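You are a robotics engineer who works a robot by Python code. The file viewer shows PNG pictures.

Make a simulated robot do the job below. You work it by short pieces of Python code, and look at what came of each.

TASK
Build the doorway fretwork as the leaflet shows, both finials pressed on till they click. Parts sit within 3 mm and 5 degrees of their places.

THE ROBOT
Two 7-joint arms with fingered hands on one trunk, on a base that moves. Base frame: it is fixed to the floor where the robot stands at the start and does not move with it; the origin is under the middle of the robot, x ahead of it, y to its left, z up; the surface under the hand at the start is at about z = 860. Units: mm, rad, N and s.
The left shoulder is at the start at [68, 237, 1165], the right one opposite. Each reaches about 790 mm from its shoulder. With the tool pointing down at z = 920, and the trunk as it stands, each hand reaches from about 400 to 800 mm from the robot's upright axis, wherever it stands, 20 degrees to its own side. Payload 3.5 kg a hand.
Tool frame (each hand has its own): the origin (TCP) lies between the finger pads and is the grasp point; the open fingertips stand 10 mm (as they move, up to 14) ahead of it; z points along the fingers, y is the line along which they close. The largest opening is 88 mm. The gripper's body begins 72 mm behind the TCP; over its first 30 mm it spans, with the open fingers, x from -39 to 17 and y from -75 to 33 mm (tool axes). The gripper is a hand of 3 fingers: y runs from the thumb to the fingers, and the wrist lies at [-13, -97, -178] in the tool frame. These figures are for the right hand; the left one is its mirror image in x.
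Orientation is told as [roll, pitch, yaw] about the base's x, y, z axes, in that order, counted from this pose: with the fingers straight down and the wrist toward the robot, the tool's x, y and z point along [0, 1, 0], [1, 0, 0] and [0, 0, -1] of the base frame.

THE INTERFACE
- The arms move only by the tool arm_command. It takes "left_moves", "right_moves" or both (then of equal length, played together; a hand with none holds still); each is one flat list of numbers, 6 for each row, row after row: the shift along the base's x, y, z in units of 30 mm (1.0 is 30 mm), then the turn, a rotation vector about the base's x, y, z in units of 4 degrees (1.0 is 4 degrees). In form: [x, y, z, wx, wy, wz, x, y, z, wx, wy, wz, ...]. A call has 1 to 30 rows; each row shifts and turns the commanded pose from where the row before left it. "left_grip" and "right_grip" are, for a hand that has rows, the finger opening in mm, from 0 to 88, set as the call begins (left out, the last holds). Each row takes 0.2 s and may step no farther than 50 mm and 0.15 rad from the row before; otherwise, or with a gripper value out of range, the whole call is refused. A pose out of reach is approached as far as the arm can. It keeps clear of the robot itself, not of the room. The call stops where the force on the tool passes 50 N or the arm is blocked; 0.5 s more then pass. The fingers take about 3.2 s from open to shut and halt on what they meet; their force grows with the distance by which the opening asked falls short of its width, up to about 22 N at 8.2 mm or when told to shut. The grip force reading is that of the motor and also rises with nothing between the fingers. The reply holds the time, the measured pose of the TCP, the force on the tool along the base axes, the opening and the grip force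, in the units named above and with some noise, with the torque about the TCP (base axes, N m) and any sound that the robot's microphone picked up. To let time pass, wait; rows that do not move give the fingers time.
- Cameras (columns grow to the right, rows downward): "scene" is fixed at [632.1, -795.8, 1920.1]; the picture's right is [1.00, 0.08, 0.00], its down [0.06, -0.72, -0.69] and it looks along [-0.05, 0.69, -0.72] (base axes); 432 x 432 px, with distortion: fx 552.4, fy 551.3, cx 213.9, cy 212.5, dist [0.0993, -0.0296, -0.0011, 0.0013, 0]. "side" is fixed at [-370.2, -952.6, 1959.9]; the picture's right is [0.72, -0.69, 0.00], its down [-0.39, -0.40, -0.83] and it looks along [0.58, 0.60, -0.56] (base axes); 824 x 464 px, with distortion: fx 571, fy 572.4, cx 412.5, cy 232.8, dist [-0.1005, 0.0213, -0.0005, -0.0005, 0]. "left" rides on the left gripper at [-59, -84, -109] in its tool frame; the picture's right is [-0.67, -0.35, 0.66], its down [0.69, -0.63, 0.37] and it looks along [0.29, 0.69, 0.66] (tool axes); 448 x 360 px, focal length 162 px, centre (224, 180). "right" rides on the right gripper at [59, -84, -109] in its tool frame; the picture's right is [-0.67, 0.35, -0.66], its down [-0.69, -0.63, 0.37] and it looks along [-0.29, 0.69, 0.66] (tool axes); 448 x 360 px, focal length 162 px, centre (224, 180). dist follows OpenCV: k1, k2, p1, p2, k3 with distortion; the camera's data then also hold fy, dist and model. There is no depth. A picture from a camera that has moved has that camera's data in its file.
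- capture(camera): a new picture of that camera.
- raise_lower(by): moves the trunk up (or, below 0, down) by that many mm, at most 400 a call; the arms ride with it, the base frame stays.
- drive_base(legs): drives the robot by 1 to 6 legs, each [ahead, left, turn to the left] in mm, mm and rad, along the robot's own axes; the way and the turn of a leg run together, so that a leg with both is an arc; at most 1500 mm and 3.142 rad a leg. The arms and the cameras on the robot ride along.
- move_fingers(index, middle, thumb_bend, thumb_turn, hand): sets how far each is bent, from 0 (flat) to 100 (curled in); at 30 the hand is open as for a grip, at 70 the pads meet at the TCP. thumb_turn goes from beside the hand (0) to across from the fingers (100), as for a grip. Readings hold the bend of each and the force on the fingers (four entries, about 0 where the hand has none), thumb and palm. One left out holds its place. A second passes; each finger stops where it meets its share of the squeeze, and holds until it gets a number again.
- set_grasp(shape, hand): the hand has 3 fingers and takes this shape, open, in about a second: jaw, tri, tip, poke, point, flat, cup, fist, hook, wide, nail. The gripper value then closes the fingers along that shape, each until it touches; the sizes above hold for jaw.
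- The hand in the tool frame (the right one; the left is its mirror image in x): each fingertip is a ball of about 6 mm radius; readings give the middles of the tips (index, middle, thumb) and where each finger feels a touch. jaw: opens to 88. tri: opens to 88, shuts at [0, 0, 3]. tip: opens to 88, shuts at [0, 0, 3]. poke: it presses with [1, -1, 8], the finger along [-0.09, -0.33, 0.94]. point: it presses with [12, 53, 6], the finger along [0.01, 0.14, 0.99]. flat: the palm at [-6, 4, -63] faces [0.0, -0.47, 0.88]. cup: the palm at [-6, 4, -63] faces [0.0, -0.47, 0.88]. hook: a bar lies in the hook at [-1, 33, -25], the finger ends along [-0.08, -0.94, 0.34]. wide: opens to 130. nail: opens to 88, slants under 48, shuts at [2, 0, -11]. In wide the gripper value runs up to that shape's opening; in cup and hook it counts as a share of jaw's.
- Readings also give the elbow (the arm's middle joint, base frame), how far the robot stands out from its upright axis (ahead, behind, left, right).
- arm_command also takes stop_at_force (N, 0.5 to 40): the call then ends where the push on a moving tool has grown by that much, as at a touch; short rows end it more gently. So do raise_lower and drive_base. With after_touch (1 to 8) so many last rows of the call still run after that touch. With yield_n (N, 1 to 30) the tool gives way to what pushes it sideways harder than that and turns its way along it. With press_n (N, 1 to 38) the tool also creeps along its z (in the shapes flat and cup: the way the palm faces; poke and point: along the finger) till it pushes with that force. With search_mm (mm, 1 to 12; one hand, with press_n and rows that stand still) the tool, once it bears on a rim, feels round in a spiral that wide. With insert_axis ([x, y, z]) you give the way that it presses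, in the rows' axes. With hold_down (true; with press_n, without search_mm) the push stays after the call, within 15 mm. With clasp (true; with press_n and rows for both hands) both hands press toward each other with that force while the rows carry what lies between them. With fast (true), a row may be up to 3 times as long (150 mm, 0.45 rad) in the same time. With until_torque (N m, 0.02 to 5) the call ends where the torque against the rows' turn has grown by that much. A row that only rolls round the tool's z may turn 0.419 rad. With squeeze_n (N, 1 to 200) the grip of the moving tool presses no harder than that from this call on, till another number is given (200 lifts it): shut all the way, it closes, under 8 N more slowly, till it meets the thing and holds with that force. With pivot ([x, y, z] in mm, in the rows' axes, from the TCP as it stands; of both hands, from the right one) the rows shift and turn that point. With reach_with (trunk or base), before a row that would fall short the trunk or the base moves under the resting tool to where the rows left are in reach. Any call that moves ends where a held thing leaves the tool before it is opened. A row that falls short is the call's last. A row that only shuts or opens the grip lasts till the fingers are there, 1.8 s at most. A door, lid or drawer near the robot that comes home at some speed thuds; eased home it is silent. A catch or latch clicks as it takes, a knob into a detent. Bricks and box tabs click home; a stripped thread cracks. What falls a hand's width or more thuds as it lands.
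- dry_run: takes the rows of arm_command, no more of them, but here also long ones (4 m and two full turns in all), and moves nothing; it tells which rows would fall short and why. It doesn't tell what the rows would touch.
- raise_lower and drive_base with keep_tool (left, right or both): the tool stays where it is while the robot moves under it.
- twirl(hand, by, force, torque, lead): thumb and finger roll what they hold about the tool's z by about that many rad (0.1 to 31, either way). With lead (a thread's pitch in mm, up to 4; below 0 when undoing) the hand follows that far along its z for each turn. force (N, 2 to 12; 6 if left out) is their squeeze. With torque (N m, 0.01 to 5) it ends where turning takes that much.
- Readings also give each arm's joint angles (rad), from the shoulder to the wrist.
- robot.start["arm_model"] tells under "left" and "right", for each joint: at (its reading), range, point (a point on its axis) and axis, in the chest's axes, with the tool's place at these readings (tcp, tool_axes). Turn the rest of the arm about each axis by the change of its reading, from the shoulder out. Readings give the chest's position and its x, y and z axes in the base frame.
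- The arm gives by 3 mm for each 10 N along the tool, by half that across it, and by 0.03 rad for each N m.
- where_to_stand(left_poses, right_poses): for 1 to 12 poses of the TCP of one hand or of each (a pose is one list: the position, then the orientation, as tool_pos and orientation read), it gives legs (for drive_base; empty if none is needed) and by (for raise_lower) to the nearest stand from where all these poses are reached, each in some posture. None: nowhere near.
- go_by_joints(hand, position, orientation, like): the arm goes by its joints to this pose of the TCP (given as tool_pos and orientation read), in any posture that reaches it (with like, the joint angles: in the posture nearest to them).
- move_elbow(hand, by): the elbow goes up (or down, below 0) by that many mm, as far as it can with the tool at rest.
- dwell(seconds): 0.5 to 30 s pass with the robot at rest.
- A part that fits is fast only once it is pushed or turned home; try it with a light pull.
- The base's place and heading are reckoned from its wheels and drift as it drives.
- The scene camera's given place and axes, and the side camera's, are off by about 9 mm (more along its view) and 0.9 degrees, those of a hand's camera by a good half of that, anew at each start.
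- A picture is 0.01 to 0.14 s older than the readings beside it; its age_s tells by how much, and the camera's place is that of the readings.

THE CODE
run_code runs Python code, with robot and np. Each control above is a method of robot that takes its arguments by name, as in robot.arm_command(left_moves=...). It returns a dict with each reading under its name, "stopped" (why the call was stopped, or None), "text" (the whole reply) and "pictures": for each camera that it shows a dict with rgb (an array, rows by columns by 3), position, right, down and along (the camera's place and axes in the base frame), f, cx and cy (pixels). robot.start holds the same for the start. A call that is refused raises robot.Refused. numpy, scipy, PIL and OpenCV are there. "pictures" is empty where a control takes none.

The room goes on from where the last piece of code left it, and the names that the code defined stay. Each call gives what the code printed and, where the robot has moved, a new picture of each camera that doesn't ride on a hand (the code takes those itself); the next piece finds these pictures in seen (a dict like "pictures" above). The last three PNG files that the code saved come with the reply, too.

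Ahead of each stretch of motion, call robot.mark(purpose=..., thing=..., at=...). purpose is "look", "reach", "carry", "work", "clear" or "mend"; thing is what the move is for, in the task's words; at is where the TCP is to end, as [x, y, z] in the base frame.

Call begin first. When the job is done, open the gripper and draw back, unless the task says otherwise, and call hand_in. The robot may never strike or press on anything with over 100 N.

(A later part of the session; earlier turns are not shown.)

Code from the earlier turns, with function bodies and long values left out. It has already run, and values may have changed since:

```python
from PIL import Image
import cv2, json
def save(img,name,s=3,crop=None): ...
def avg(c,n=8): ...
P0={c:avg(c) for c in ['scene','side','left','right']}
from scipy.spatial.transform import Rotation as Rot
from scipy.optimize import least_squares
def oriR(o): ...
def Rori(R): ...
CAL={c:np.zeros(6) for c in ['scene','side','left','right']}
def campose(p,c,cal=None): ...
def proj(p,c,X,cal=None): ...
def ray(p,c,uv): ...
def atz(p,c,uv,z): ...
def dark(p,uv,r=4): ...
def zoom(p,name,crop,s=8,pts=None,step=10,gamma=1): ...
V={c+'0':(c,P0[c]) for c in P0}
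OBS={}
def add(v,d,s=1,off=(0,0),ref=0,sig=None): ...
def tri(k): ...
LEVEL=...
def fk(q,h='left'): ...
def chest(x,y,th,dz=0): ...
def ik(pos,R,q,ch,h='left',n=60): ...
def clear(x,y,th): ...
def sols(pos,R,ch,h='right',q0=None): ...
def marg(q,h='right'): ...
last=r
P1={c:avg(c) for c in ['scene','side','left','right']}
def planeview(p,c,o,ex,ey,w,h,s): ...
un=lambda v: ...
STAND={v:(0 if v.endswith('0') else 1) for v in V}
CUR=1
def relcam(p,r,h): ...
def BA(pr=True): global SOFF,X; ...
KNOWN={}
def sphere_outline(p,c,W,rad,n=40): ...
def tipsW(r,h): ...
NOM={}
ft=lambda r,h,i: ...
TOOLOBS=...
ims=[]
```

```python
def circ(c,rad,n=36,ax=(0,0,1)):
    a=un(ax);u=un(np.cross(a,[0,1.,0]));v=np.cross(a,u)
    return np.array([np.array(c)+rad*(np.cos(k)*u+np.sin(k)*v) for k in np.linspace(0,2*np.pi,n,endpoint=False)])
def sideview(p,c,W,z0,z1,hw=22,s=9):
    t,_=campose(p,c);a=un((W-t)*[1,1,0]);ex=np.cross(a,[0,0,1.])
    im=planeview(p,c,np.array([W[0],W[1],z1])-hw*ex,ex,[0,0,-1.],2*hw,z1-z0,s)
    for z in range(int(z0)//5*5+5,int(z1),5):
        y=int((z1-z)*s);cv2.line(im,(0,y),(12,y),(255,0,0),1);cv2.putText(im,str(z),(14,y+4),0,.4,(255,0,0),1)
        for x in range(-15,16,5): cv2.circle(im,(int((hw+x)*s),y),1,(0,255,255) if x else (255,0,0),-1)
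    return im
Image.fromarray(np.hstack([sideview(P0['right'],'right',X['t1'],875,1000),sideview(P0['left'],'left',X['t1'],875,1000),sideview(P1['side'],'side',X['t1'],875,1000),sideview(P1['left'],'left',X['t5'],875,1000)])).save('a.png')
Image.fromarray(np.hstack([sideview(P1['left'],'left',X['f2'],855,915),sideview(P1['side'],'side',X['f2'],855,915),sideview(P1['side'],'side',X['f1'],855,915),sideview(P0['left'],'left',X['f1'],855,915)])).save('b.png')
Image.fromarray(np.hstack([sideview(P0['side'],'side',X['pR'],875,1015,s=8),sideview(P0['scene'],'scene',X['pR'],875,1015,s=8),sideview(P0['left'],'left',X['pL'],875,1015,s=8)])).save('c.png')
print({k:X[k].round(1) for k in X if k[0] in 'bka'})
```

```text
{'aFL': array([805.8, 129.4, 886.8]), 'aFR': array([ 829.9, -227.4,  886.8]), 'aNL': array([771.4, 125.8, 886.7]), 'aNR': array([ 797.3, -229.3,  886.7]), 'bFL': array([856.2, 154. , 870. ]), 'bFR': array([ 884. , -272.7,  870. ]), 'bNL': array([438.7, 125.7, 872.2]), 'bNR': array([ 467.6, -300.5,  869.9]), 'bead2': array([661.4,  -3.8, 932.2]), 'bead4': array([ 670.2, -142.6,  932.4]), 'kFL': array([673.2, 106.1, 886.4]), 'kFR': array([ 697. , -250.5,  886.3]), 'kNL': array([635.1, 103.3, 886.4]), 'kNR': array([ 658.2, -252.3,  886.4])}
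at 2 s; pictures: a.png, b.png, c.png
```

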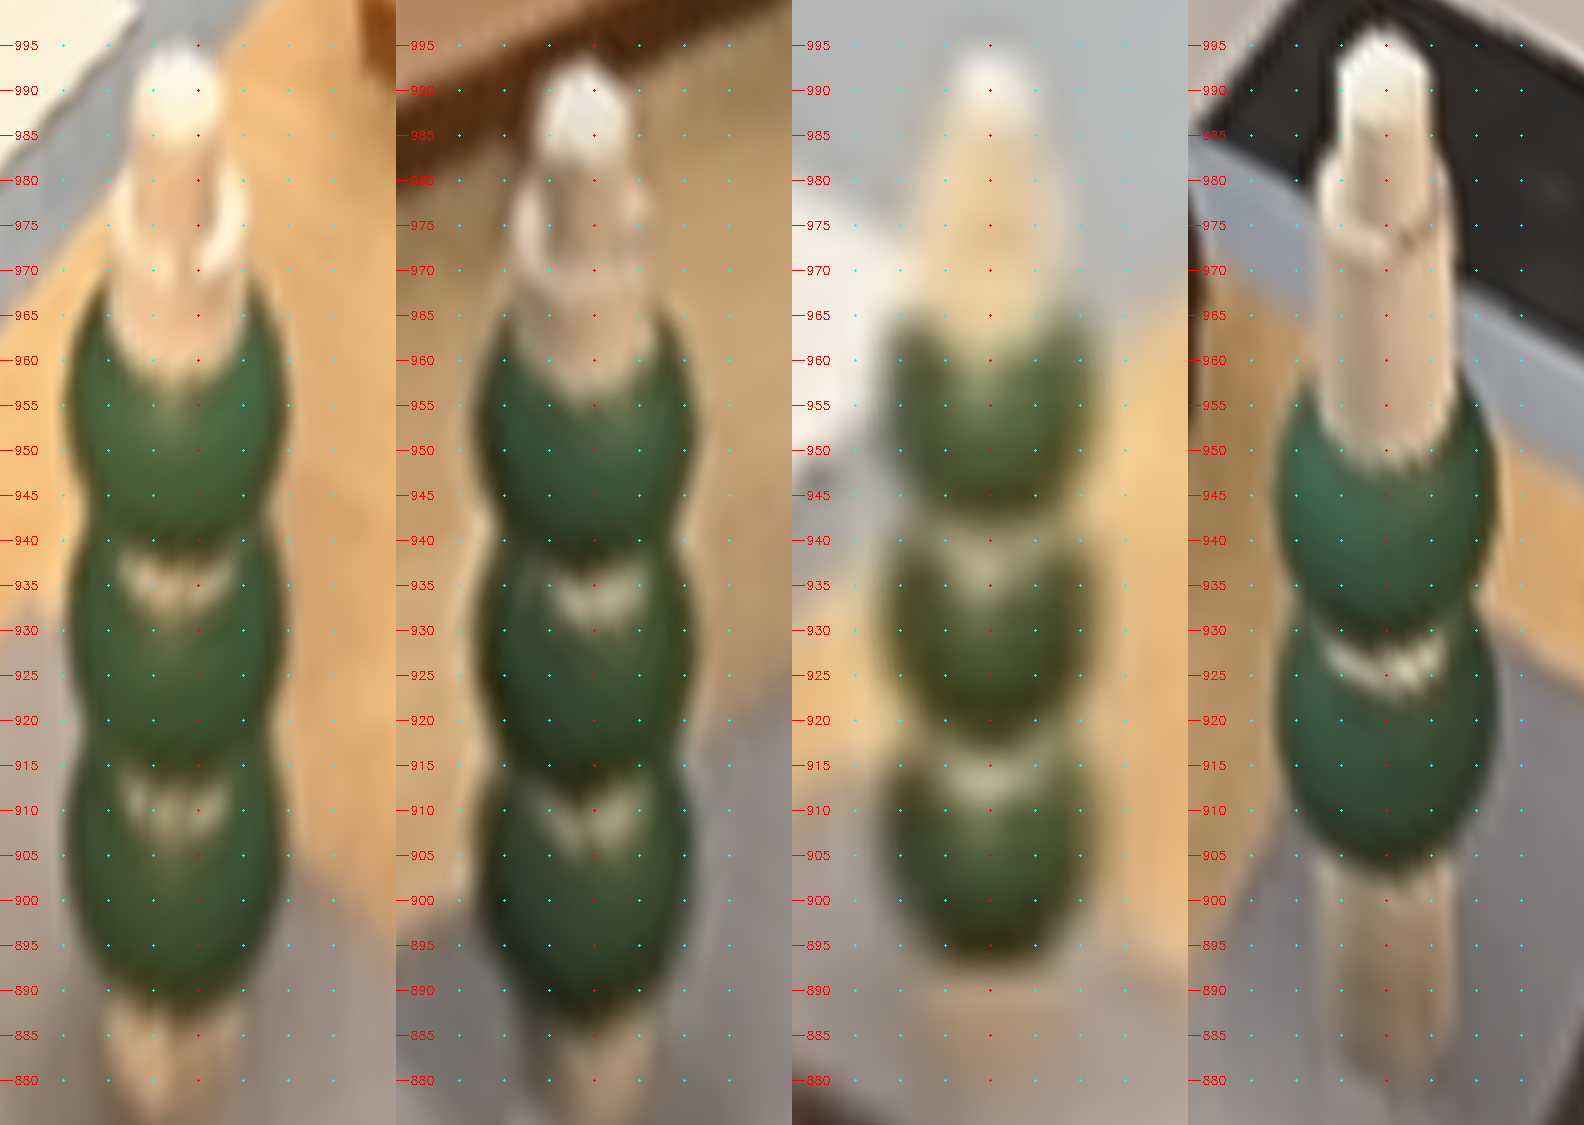

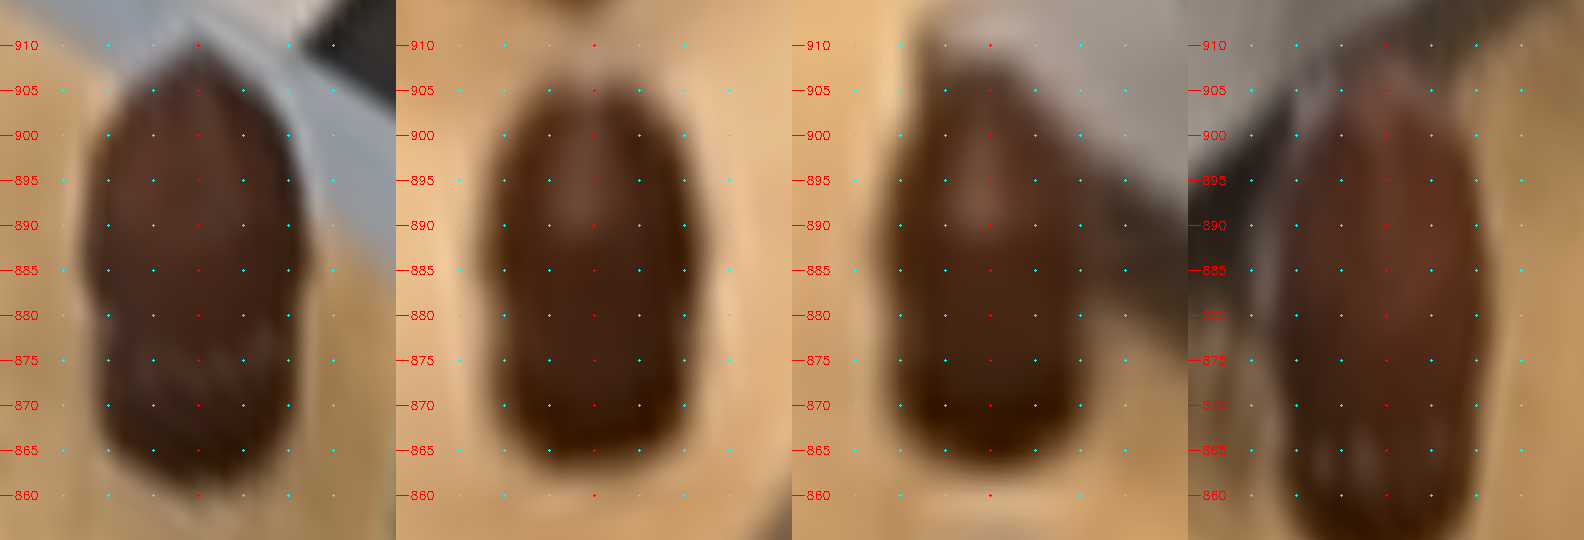

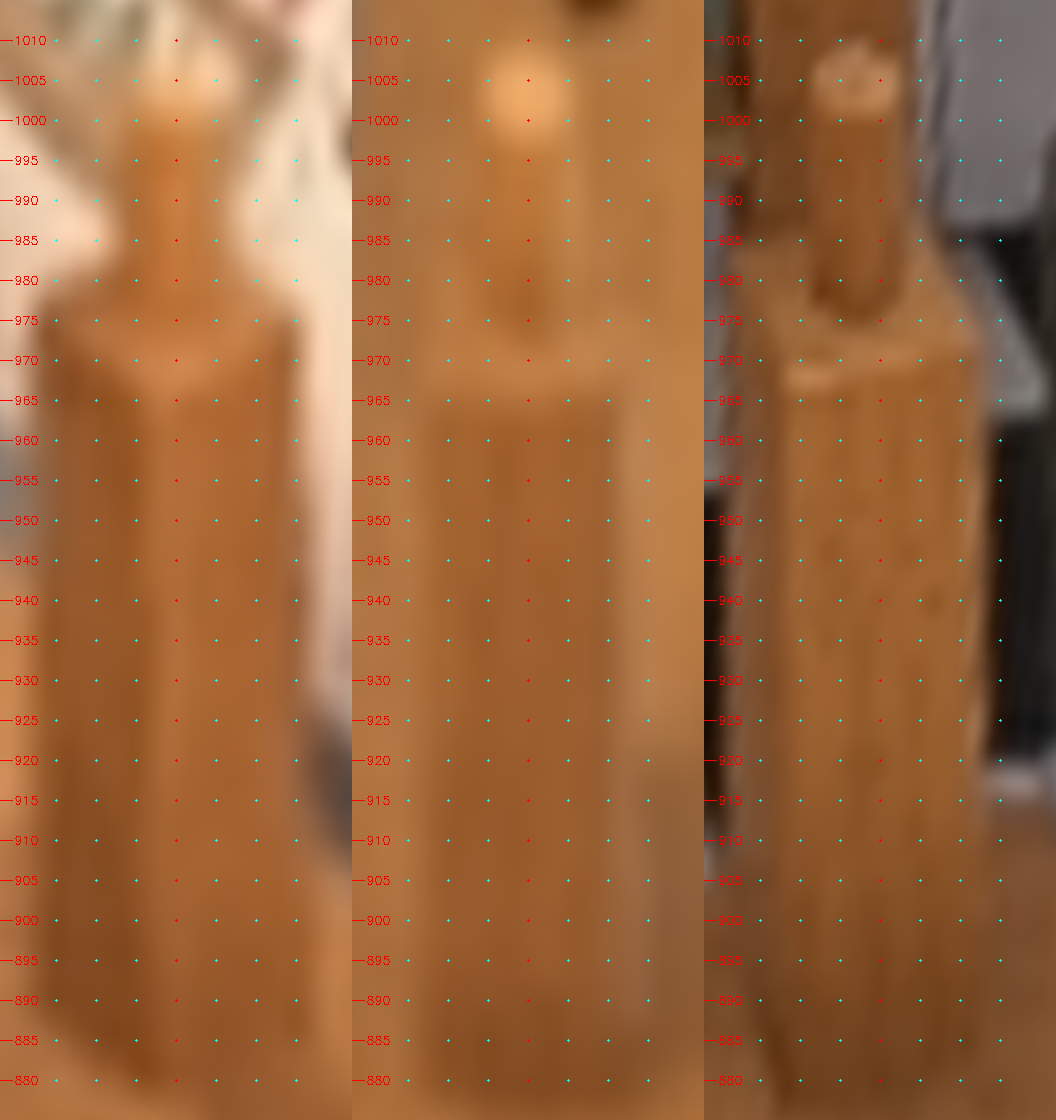

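```python
YAW=0.066
RT=oriR([0,0,YAW])
def show(r,h='left',full=False):
    print('t',r['time_s'],'stop',r['stopped'],'pos',r[h+'_tool_pos'],'ori',r[h+'_orientation'],'F',r[h+'_contact_force'],'T',r[h+'_wrist_torque'],'open',r[h+'_opening'],'gf',r[h+'_grasp_force'])
    print('   tips',r[h+'_fingertips'],'ff',r[h+'_finger forces'],'elbow',r[h+'_elbow'],'q',r[h+'_joint angles'])
    base=set(robot.start.keys())
    ex={k:v for k,v in r.items() if k not in base}
    if ex: print('   ',ex)
def rows(h,wps,Rg=None,vmax=36,n=None,start=None,Rs=None):
    p0=np.array(last[h+'_tool_pos']) if start is None else np.array(start)
    Ra=oriR(last[h+'_orientation']) if Rs is None else Rs
    pts=np.vstack([p0]+[np.array(w,float) for w in wps])
    seg=np.linalg.norm(np.diff(pts,axis=0),axis=1);L=np.concatenate([[0],np.cumsum(seg)])
    rv=np.zeros(3) if Rg is None else Rot.from_matrix(Rg@Ra.T).as_rotvec()
    if n is None: n=int(max(2,np.ceil(L[-1]/vmax)+2,np.ceil(np.linalg.norm(rv)/.12)+2))
    w=np.ones(n)
    if n>=3: w[0]=w[-1]=.4
    if n>=6: w[1]=w[-2]=.75;w[-1]=.3
    s=np.concatenate([[0],np.cumsum(w)/w.sum()])
    Q=np.stack([np.interp(s*L[-1],L,pts[:,i]) for i in range(3)],1)
    return np.hstack([np.diff(Q,axis=0)/30,np.outer(np.diff(s),np.degrees(rv)/4)])
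def cmd(h,rw,grip=None,quiet=False,**kw):
    global last
    a={h+'_moves':[float(x) for x in np.ravel(rw)]}
    if grip is not None: a[h+'_grip']=grip
    last=robot.arm_command(**a,**kw)
    if not quiet: show(last,h)
    return last
def go(h,wps,Rg=None,grip=None,vmax=36,n=None,**kw): return cmd(h,rows(h,wps,Rg,vmax,n),grip,**kw)
def dry(h,rw): print(robot.dry_run(**{h+'_moves':[float(x) for x in np.ravel(rw)]})['text'])
def step(dx,n=1,rv=(0,0,0)): return np.tile(np.concatenate([np.array(dx)/30/n,np.degrees(rv)/4/n]),(n,1))
robot.mark(purpose='reach',thing='three-bead spindle',at=[657,64,975])
rw=rows('left',[[650,64,1060],[657.5,63.6,1008]],RT);dry('left',rw)
cmd('left',rw,36)
print(last['pictures'].keys())
p=avg('left',4);V['left2']=('left',p);STAND['left2']=1;R2=last
zoom(p,'a.png',(0,0,448,360),3,pts=[proj(p,'left',x) for x in X.values()],step=20)
zoom(p,'b.png',(190,170,340,290),9,pts=sum([sphere_outline(p,'left',w,6) for w in tipsW(last,'left')],[])+list(proj(p,'left',circ(X['t1'],5))),gamma=.7)
```

```text
every row is in reach
left fingertips at the last pose, as now bent (base frame): [[706.0, 61.0, 1008.0], [706.0, 75.0, 1007.0], [607.0, 59.0, 1009.0]]
t 4.4 stop None pos [658.5, 64.6, 1010.3] ori [-0.003, -0.002, 0.07] F [-0.8, -0.3, 0.1] T [0.0, 0.0, -0.03] open 35.9 gf 0.0
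   tips [[-4.5, 24.2, 4.3], [9.5, 24.1, 3.6], [0.5, -24.4, 1.7]] ff [0.1, 0.0, 0.0, 0.0, 0.0, 0.0] elbow [407.8, 297.1, 1089.0] q [0.979, 1.042, -0.532, 1.991, 1.511, -2.021, 1.705]
    {"left joints allow a turn about the tool's z of": [2.269, -0.873]}
dict_keys([])
at 4 s; pictures: scene, side, a.png, b.png
```

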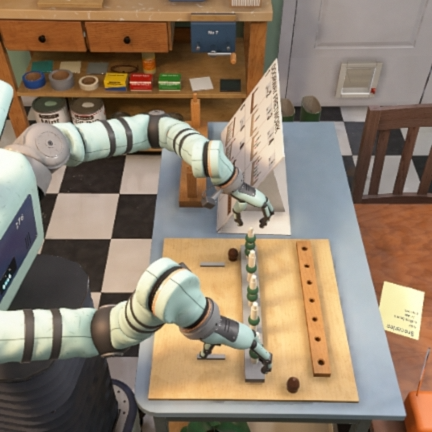

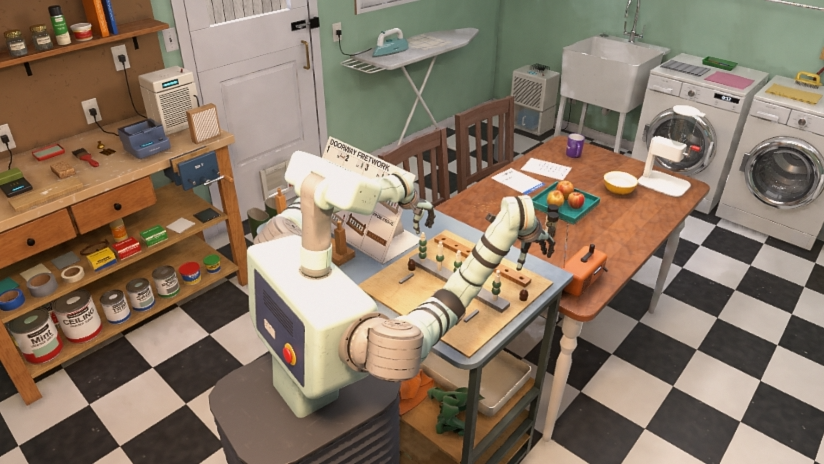

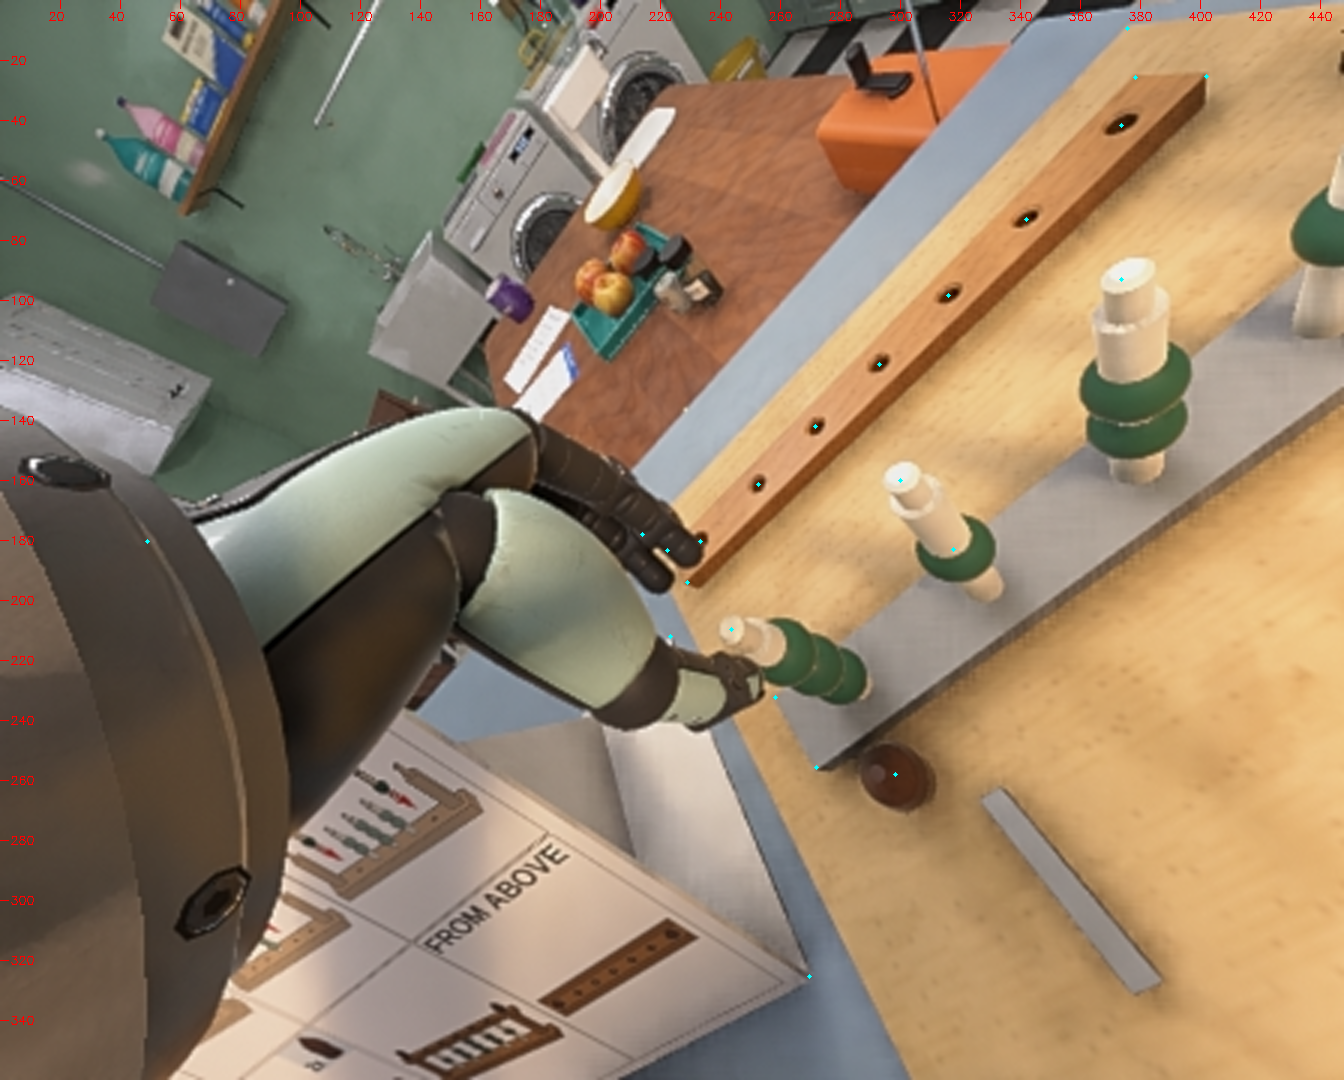

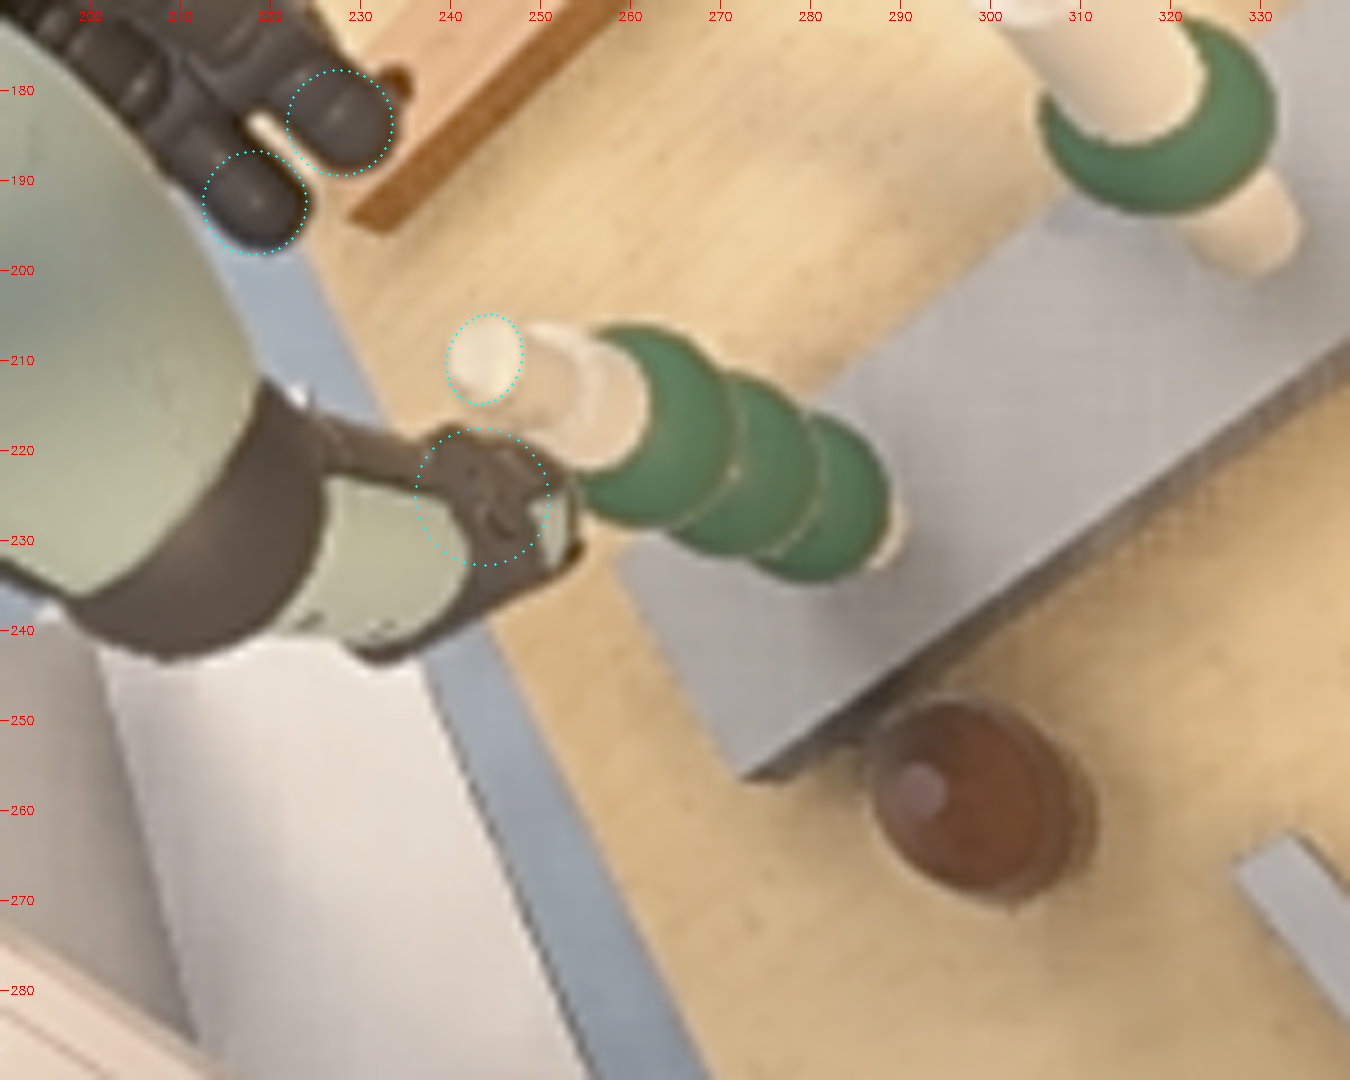

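```python
def tcp_from(p,h):
    Rc=np.array([p['right'],p['down'],p['along']]).T;N=NOM[h];Rn=np.array([N['right'],N['down'],N['along']]).T
    u,_,vt=np.linalg.svd(Rc@Rn.T);R=u@vt
    return p['position']-R@N['position'],R
for v,rr,h in(('left0',robot.start,'left'),('right0',robot.start,'right'),('left2',R2,'left')):
    t,R=tcp_from(V[v][1],h);print(t.round(1),Rori(R).round(4),rr[h+'_tool_pos'],rr[h+'_orientation'])
for v,h in(('left1','left'),('right1','right')):
    t,R=tcp_from(V[v][1],h);print(t.round(1),Rori(R).round(4))
for h in('left','right'):
    t,R=tcp_from(avg(h,1),h);print('now',t.round(1),Rori(R).round(4),R2[h+'_tool_pos'],R2[h+'_orientation'])
print(R2['text'])
add('left2',dict(r2=(758,483),r3=(816,425),r4=(880,362),r5=(950,293),r6=(1026,218),r7=(1121,123),t2=(902,476),t3=(1128,274),bead2=(956,549),aNR=(1205,74),aFR=(1137,76),kNL=(817,767)),3)
add('left2',dict(t1=(487,359),aNL=(348,216)),9,(190,170),sig=.3)
TOOLOBS+=[('left',NOM['left'],ft(R2,'left',0),np.array([190+344/9,170+120/9]),.5),('left',NOM['left'],ft(R2,'left',1),np.array([190+260/9,170+199/9]),.5)]
BA('thp')
```

```text
[ 473.   250.1 1140. ] [-0.0002  0.0004 -0.0022] [471.9, 249.9, 1140.1] [-0.002, 0.002, -0.002]
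[ 556.3 -157.6 1117.2] [-0.0018  0.0016 -0.0002] [557.0, -157.1, 1117.7] [-0.002, 0.001, 0.0]
[ 657.6   64.1 1010.3] [-0.0038  0.0005  0.0693] [658.5, 64.6, 1010.3] [-0.003, -0.002, 0.07]
[ 597.8   69.1 1141.1] [-0.0016  0.0035 -0.1045]
[ 637.4 -345.3 1117.8] [-0.0021  0.0019 -0.1038]
now [ 657.6   64.1 1010.3] [-0.0038  0.0005  0.0693] [658.5, 64.6, 1010.3] [-0.003, -0.002, 0.07]
now [ 636.6 -342.8 1116.7] [-0.002   0.0021 -0.1018] [637.0, -344.5, 1116.1] [-0.002, 0.002, -0.104]
time_s: 4.4
left_tool_pos: [658.5, 64.6, 1010.3]
left_orientation: [-0.003, -0.002, 0.07]
left_contact_force: [-0.8, -0.3, 0.1]
left_wrist_torque: [0.0, 0.0, -0.03]
left_opening: 35.9
left_grasp_force: 0.0
left_shape: jaw
left_bend: [54.0, 53.0, 53.0, 100.0]
left_finger forces: [0.1, 0.0, 0.0, 0.0, 0.0, 0.0]
left_fingertips: [[-4.5, 24.2, 4.3], [9.5, 24.1, 3.6], [0.5, -24.4, 1.7]]
left_joint angles: [0.979, 1.042, -0.532, 1.991, 1.511, -2.021, 1.705]
left_elbow: [407.8, 297.1, 1089.0]
right_tool_pos: [637.0, -344.5, 1116.1]
right_orientation: [-0.002, 0.002, -0.104]
right_contact_force: [-0.5, -0.1, -0.1]
right_wrist_torque: [0.01, 0.0, -0.04]
right_opening: 87.7
right_grasp_force: 0.1
right_shape: jaw
right_bend: [30.0, 30.0, 30.0, 97.0]
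right_finger forces: [0.0, 0.1, 0.1, 0.1, 0.1, 0.1]
right_fingertips: [[5.3, 49.1, 2.3], [-8.9, 50.2, 2.8], [0.5, -49.4, 1.8]]
right_joint angles: [1.332, -0.26, 0.525, 1.791, 0.705, -2.847, 0.972]
right_elbow: [404.9, -269.7, 1054.1]
left joints allow a turn about the tool's z of: [2.269, -0.873]
trunk travel left (down, up): [-235.0, 219.0]
robot x, y, heading: [103.9, -128.7, -0.098]
stands out: [620.0, 258.0, 531.0, 318.0]
chest position: [113.2, -130.1, 1158.3]
chest axes: [[0.986, -0.1023, -0.1316], [0.1031, 0.9947, -0.0011], [0.131, -0.0125, 0.9913]]
scene0 rms 0.2 []
side0 rms 0.21 []
left0 rms 0.18 []
right0 rms 0.21 []
left1 rms 0.29 [('aNL', [-0.3, 1.2])]
right1 rms 0.21 []
left2 rms 0.21 []
tool left [-0.2 -0.1]
tool left [-0.2 -0.4]
tool right [-0.  0.]
tool right [ 0.  -0.2]
tool left [0.1 0.2]
tool left [-0.   0.4]
scene [ 1.9 -0.6 -5.4] [ 0.42  0.07 -0.02]
side [0.6 1.  6.9] [-0.06  0.01 -0.4 ]
left [-4.8  6.8 -0.5] [-0.12  0.26  0.11]
right [-1.3 -1.  -2.9] [0.19 0.15 0.06]
stand [-2.0029  2.1981  0.0002]
h1 [479.3 525.6 886.8] [1.8 2.4 2.2]
h2 [482.4 475.8 886.8] [1.7 2.2 2.2]
h3 [485.9 425.7 886.9] [1.6 2.  2.2]
h5 [492.5 326.6 886.9] [1.5 1.6 2.2]
pL [ 475.5  578.8 1004. ] [2.  3.4 2.2]
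pR [ 495.9  271.4 1004. ] [1.6 1.6 2.2]
t1 [655.6  65.1 991. ] [1.4 0.8 1.5]
t2 [660.5  -4.  991. ] [1.4 0.6 1.6]
t3 [665.4 -73.2 991.2] [1.4 0.6 1.5]
t4 [ 669.5 -142.4  991.1] [1.4 0.6 1.5]
t5 [ 674.3 -211.9  991. ] [1.4 0.6 1.6]
at 4 s; pictures: none, as the robot has not moved
```

```python
import inspect
pr=avg('right',4)
def shift(a,b,box):
    x0,y0,x1,y1=box;A=a['rgb'][y0:y1,x0:x1].astype(np.float32).mean(2);B=b['rgb'][y0:y1,x0:x1].astype(np.float32).mean(2)
    return cv2.findTransformECC(A,B,np.eye(2,3,dtype=np.float32),cv2.MOTION_TRANSLATION)[1][:,2]
print('right img shift',shift(P1['right'],pr,(10,100,110,200)))
def BA(pr=True):
    global X,SOFF,VC
    keys=sorted({k for v,k in OBS if tri(k) is not None});cams=list(CAL)
    hv=[v for v in V if V[v][0] in('left','right') and any(vv==v for vv,k in OBS)]
    x0=np.concatenate([CAL[c] for c in cams]+[np.zeros(6*len(hv))]+[np.zeros(3*CUR)]+[X[k] if k in X else tri(k) for k in keys])
    o1=24+6*len(hv);o=o1+3*CUR
    byv={v:[(keys.index(k),uv,s) for (vv,k),(uv,s) in OBS.items() if vv==v and k in keys] for v in V}
    def f(x,rep=False):
        r=[];Pn=x[o:].reshape(-1,3);so=x[o1:o].reshape(-1,3)
        for i,c in enumerate(cams):
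            r+=list(x[6*i:6*i+6]/(np.array([3.5,3.5,3.5,.005,.005,.005]) if c in('left','right') else np.array([4,4,7,.009,.009,.009])))
        r+=list((x[24:o1].reshape(-1,6)/[.8,.8,.8,.0013,.0013,.0013]).ravel())
        r+=list((so/[5,5,.01]).ravel())
        for v,L in byv.items():
            if not L: continue
            c,p=V[v];i=cams.index(c);cal=x[6*i:6*i+6];W=Pn[[l[0] for l in L]]
            if v in hv:
                j=hv.index(v);cal=cal+x[24+6*j:30+6*j]
                if STAND[v]!=CUR:
                    a=so[STAND[v]];W=W+np.stack([a[0]-a[2]*W[:,1],a[1]+a[2]*W[:,0],0*W[:,0]],1)
            e=proj(p,c,W,cal)-np.array([l[1] for l in L])
            if rep: print(v,'rms',np.sqrt((e**2).mean()).round(2),((cal-x[6*i:6*i+6])*[1,1,1,1e3,1e3,1e3]).round(1),[(keys[l[0]],ee.round(1).tolist()) for l,ee in zip(L,e) if np.abs(ee).max()>.9])
            r+=list((e/np.array([l[2] for l in L])[:,None]).ravel())
        for c,p,W,uv,s in TOOLOBS:
            i=cams.index(c);e=proj(p,c,W,x[6*i:6*i+6])-uv;r+=list(e/s)
            if rep and np.abs(e).max()>.6: print('tool',c,e.round(1))
        for g in LEVEL:
            z=np.array([Pn[keys.index(k),2] for k in g if k in keys]);r+=list((z-z.mean())/.3)
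        for k,(w,s) in KNOWN.items(): r+=list((Pn[keys.index(k)]-w)/s)
        return np.array(r)
    s=least_squares(f,x0,loss='soft_l1',f_scale=2.5,x_scale='jac',max_nfev=10);f(s.x,True)
    for i,c in enumerate(cams): CAL[c]=s.x[6*i:6*i+6];print(c,CAL[c][:3].round(1),np.degrees(CAL[c][3:]).round(2))
    X=dict(zip(keys,s.x[o:].reshape(-1,3)));SOFF=s.x[o1:o];print('stand',SOFF.round(4))
    VC={v:s.x[24+6*j:30+6*j] for j,v in enumerate(hv)}
    sd=np.sqrt(np.diag(np.linalg.inv(s.jac.T@s.jac)))[o:].reshape(-1,3)
    for k,e in zip(keys,sd):
        if pr is True or k[0] in pr: print(k,X[k].round(1),e.round(1))
BA('thp')
g=X['t1']-RT@np.array([2,0,0]);g[2]=975.5;g[0]+=.5
print(g)
cmd('left',rows('left',[g],n=4,start=[657.9,64.2,1010]))
cmd('left',step([0,0,0]),0,squeeze_n=14)
p=avg('left',4);PG1=p
zoom(p,'b.png',(190,160,340,280),9,pts=sum([sphere_outline(p,'left',w,6) for w in tipsW(last,'left')],[])+list(proj(p,'left',circ(X['t1'],5))),gamma=.7)
```

```text
right img shift [1.9595497 0.7053947]
scene0 rms 0.2 [0. 0. 0. 0. 0. 0.] []
side0 rms 0.2 [0. 0. 0. 0. 0. 0.] []
left0 rms 0.17 [-0.1 -0.4  0.   0.3 -0.2 -1.2] []
right0 rms 0.2 [ 0.1 -0.1 -0.5  0.1  0.2  0.5] []
left1 rms 0.28 [ 0.1 -0.1 -0.3 -0.5 -0.1  0.8] [('aNL', [-0.3, 1.2])]
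right1 rms 0.2 [-0.1  0.3  0.4 -0.  -0.1 -0.5] []
left2 rms 0.2 [-0.1  0.4  0.4  0.1  0.7  0.5] []
scene [ 2.  -0.5 -6.3] [ 0.43  0.06 -0.  ]
side [0.7 1.  5.7] [-0.06  0.   -0.38]
left [-4.9  6.8 -0.6] [-0.16  0.28  0.13]
right [-1.2 -1.1 -2.6] [0.17 0.12 0.05]
stand [-1.6812  1.9284  0.0004]
h1 [479.  526.1 886.9] [2.  2.7 2.4]
h2 [482.1 476.2 886.8] [1.9 2.5 2.4]
h3 [485.5 426.1 886.9] [1.9 2.3 2.4]
h5 [492.2 326.9 886.9] [1.8 1.9 2.4]
pL [ 475.2  579.3 1004.1] [2.2 3.7 2.4]
pR [ 495.7  271.6 1004.1] [1.8 1.8 2.3]
t1 [655.5  65.3 990.8] [1.6 0.9 1.7]
t2 [660.3  -3.9 990.8] [1.6 0.8 1.7]
t3 [665.3 -73.1 991. ] [1.6 0.7 1.7]
t4 [ 669.4 -142.5  990.9] [1.6 0.7 1.7]
t5 [ 674.1 -212.   990.9] [1.6 0.8 1.7]
[656.10964896  63.27173757 975.5       ]
t 5.5 stop None pos [656.4, 62.2, 975.6] ori [-0.003, 0.0, 0.07] F [1.0, 0.8, -0.6] T [-0.01, 0.01, -0.02] open 35.9 gf 0.1
   tips [[-4.5, 24.2, 4.3], [9.5, 24.1, 3.6], [0.5, -24.4, 1.7]] ff [0.0, 0.0, 0.1, 0.0, 0.0, 0.1] elbow [404.3, 294.5, 1067.0] q [0.904, 1.014, -0.553, 2.002, 1.401, -1.955, 1.682]
    {"left joints allow a turn about the tool's z of": [2.443, -0.873]}
t 7.4 stop None pos [657.3, 62.0, 975.7] ori [-0.003, 0.0, 0.07] F [2.2, -0.4, 0.8] T [0.01, 0.02, -0.02] open 0.2 gf 6.3
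   tips [[-5.9, -1.4, 2.5], [9.2, 3.8, 2.5], [0.8, -4.6, 0.6]] ff [0.1, 1.5, 0.0, 0.1, 0.0, 0.0] elbow [402.8, 294.0, 1068.9] q [0.904, 1.014, -0.552, 2.0, 1.401, -1.955, 1.681]
    {'left_mean force': [0.04, -0.04, 0.0], 'left_touch': [None, [11.1, 0.9, 1.6], None], 'right_mean force': [-0.07, 0.0, 0.09], "left joints allow a turn about the tool's z of": [2.443, -0.873]}
at 7 s; pictures: scene, side, b.png
```

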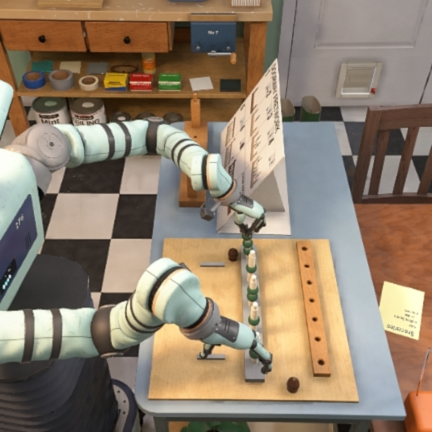

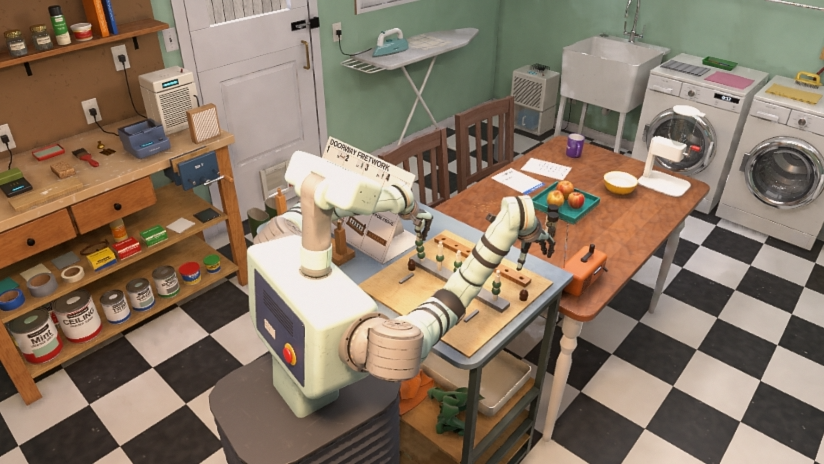

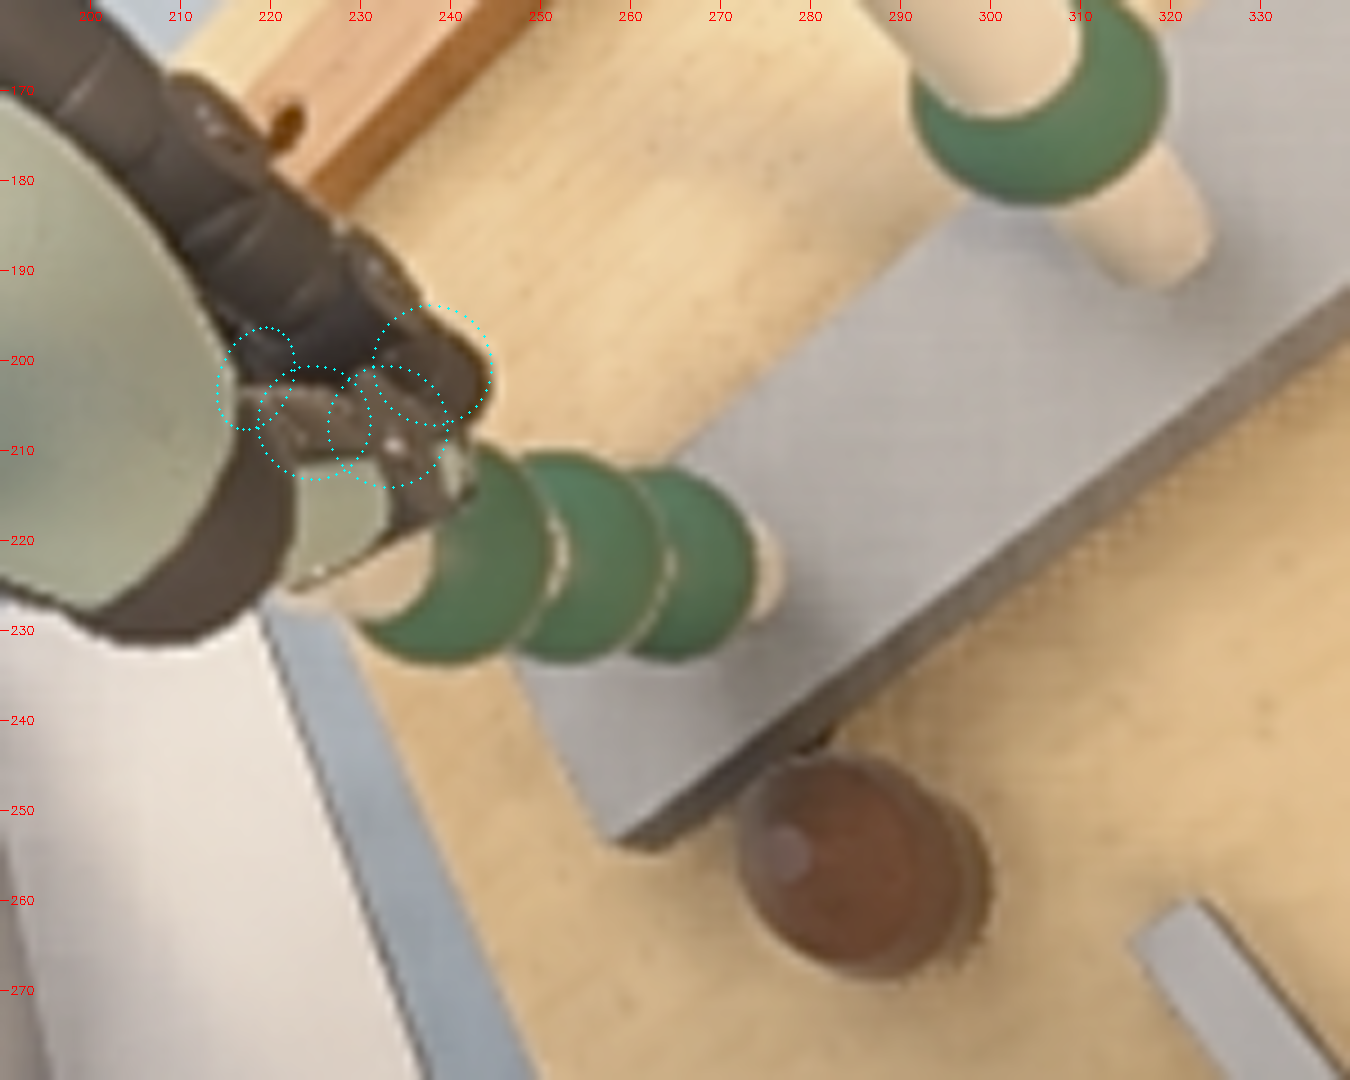

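```python
print(last['text'])
PP={c:avg(c,8) for c in ['scene','side','left']}
u,v=proj(PP['scene'],'scene',X['t1']).astype(int)
a=zoom(PP['scene'],None,(u-30,v-35,u+30,v+35),12,gamma=.7)
u,v=proj(PP['side'],'side',X['t1']).astype(int)
b=zoom(PP['side'],None,(u-30,v-30,u+30,v+40),12,gamma=.7)
Image.fromarray(np.hstack([a,b])).save('a.png')
zoom(PP['left'],'b.png',(200,180,290,250),14,gamma=.6)
print(tcp_from(PP['left'],'left')[0])
for uv,z in(((238.3,221),954),((252.6,222),931),((264,222.7),908.5),((272,223),887)):
    print(atz(PP['left'],'left',uv,z).round(1))
```

```text
time_s: 7.4
left_tool_pos: [657.3, 62.0, 975.7]
left_orientation: [-0.003, 0.0, 0.07]
left_contact_force: [2.2, -0.4, 0.8]
left_mean force: [0.04, -0.04, 0.0]
left_wrist_torque: [0.01, 0.02, -0.02]
left_opening: 0.2
left_grasp_force: 6.3
left_shape: jaw
left_bend: [71.0, 71.0, 68.0, 100.0]
left_finger forces: [0.1, 1.5, 0.0, 0.1, 0.0, 0.0]
left_fingertips: [[-5.9, -1.4, 2.5], [9.2, 3.8, 2.5], [0.8, -4.6, 0.6]]
left_touch: [-, [11.1, 0.9, 1.6], -]
left_joint angles: [0.904, 1.014, -0.552, 2.0, 1.401, -1.955, 1.681]
left_elbow: [402.8, 294.0, 1068.9]
right_tool_pos: [637.1, -343.2, 1118.0]
right_orientation: [-0.002, 0.002, -0.104]
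right_contact_force: [-0.3, -0.2, 0.8]
right_mean force: [-0.07, 0.0, 0.09]
right_wrist_torque: [0.0, 0.0, 0.02]
right_opening: 87.7
right_grasp_force: 0.1
right_shape: jaw
right_bend: [30.0, 30.0, 30.0, 97.0]
right_finger forces: [0.0, 0.0, 0.1, 0.0, 0.0, 0.1]
right_fingertips: [[5.3, 49.1, 2.3], [-8.9, 50.2, 2.8], [0.5, -49.4, 1.8]]
right_joint angles: [1.332, -0.26, 0.525, 1.791, 0.705, -2.847, 0.972]
right_elbow: [404.9, -269.7, 1054.1]
left joints allow a turn about the tool's z of: [2.443, -0.873]
trunk travel left (down, up): [-235.0, 219.0]
robot x, y, heading: [103.9, -128.7, -0.098]
stands out: [620.0, 258.0, 530.0, 319.0]
chest position: [113.5, -130.4, 1158.3]
chest axes: [[0.986, -0.1024, -0.1318], [0.1032, 0.9947, -0.0009], [0.1312, -0.0128, 0.9913]]
[656.84336141  60.87094801 976.44573247]
[650.8  74.2 954. ]
[652.4  70.5 931. ]
[654.4  67.3 908.5]
[657.6  65.5 887. ]
at 7 s; pictures: a.png, b.png
```

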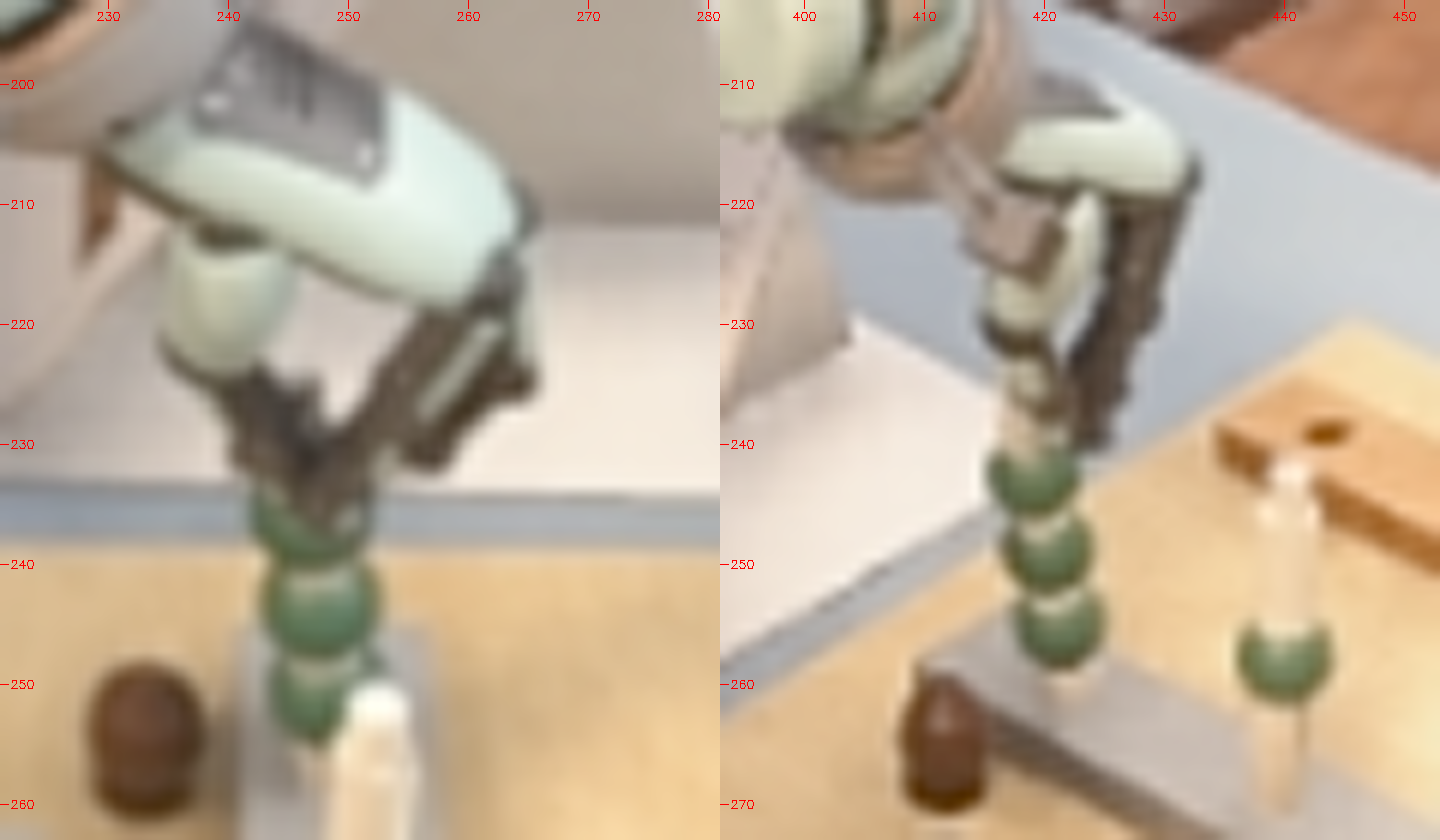

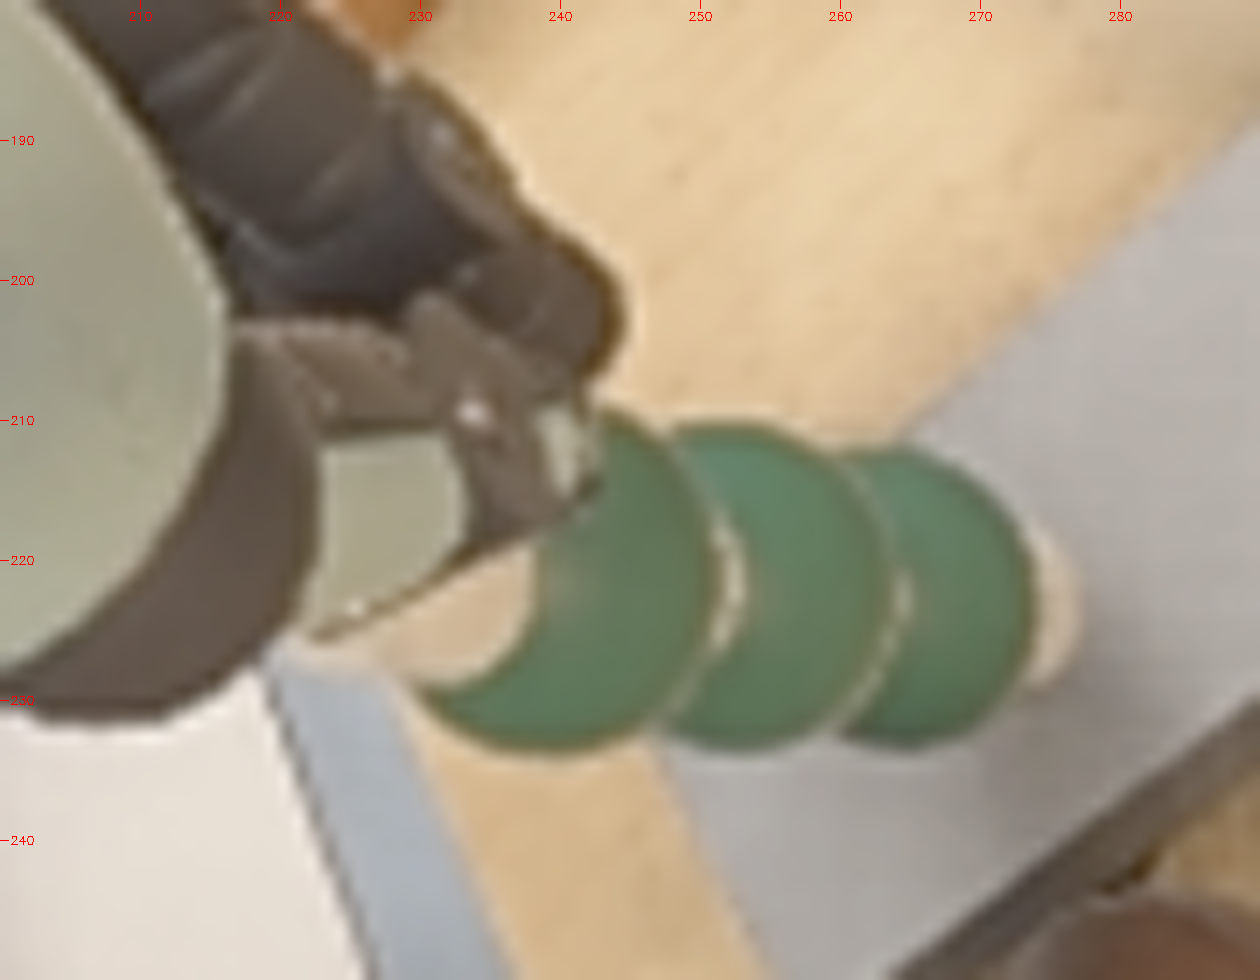

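```python
robot.mark(purpose='mend',thing='three-bead spindle',at=[656,64,975])
cmd('left',step([0,0,0]),32)
p=avg('left',4)
print(tcp_from(p,'left')[0])
zoom(p,'b.png',(190,160,340,280),9,pts=sum([sphere_outline(NOM['left'],'left',np.array(w),6) for w in last['left_fingertips']],[])+list(proj(p,'left',circ(X['t1'],5))),gamma=.7)
PP={c:avg(c,8) for c in ['scene','side']}
u,v=proj(PP['scene'],'scene',X['t1']).astype(int)
a=zoom(PP['scene'],None,(u-30,v-35,u+30,v+35),12,gamma=.7,pts=proj(PP['scene'],'scene',tipsW(last,'left')))
u,v=proj(PP['side'],'side',X['t1']).astype(int)
b=zoom(PP['side'],None,(u-30,v-30,u+30,v+40),12,gamma=.7,pts=proj(PP['side'],'side',tipsW(last,'left')))
Image.fromarray(np.hstack([a,b])).save('a.png')
```

```text
t 8.5 stop None pos [656.8, 62.4, 975.7] ori [-0.003, 0.0, 0.07] F [0.7, -0.5, -0.1] T [0.0, 0.01, -0.03] open 31.7 gf 0.0
   tips [[-5.0, 22.1, 3.3], [8.9, 22.1, 2.2], [-0.1, -22.9, 2.9]] ff [0.1, 0.0, 0.0, 0.0, 0.1, 0.1] elbow [402.8, 294.0, 1068.9] q [0.904, 1.014, -0.552, 2.002, 1.401, -1.955, 1.682]
    {'left_mean force': [0.22, -0.07, 0.03], 'right_mean force': [-0.05, 0.1, -0.3], "left joints allow a turn about the tool's z of": [2.443, -0.873]}
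[656.33558508  61.37001708 976.43950629]
at 9 s; pictures: scene, side, b.png, a.png
```

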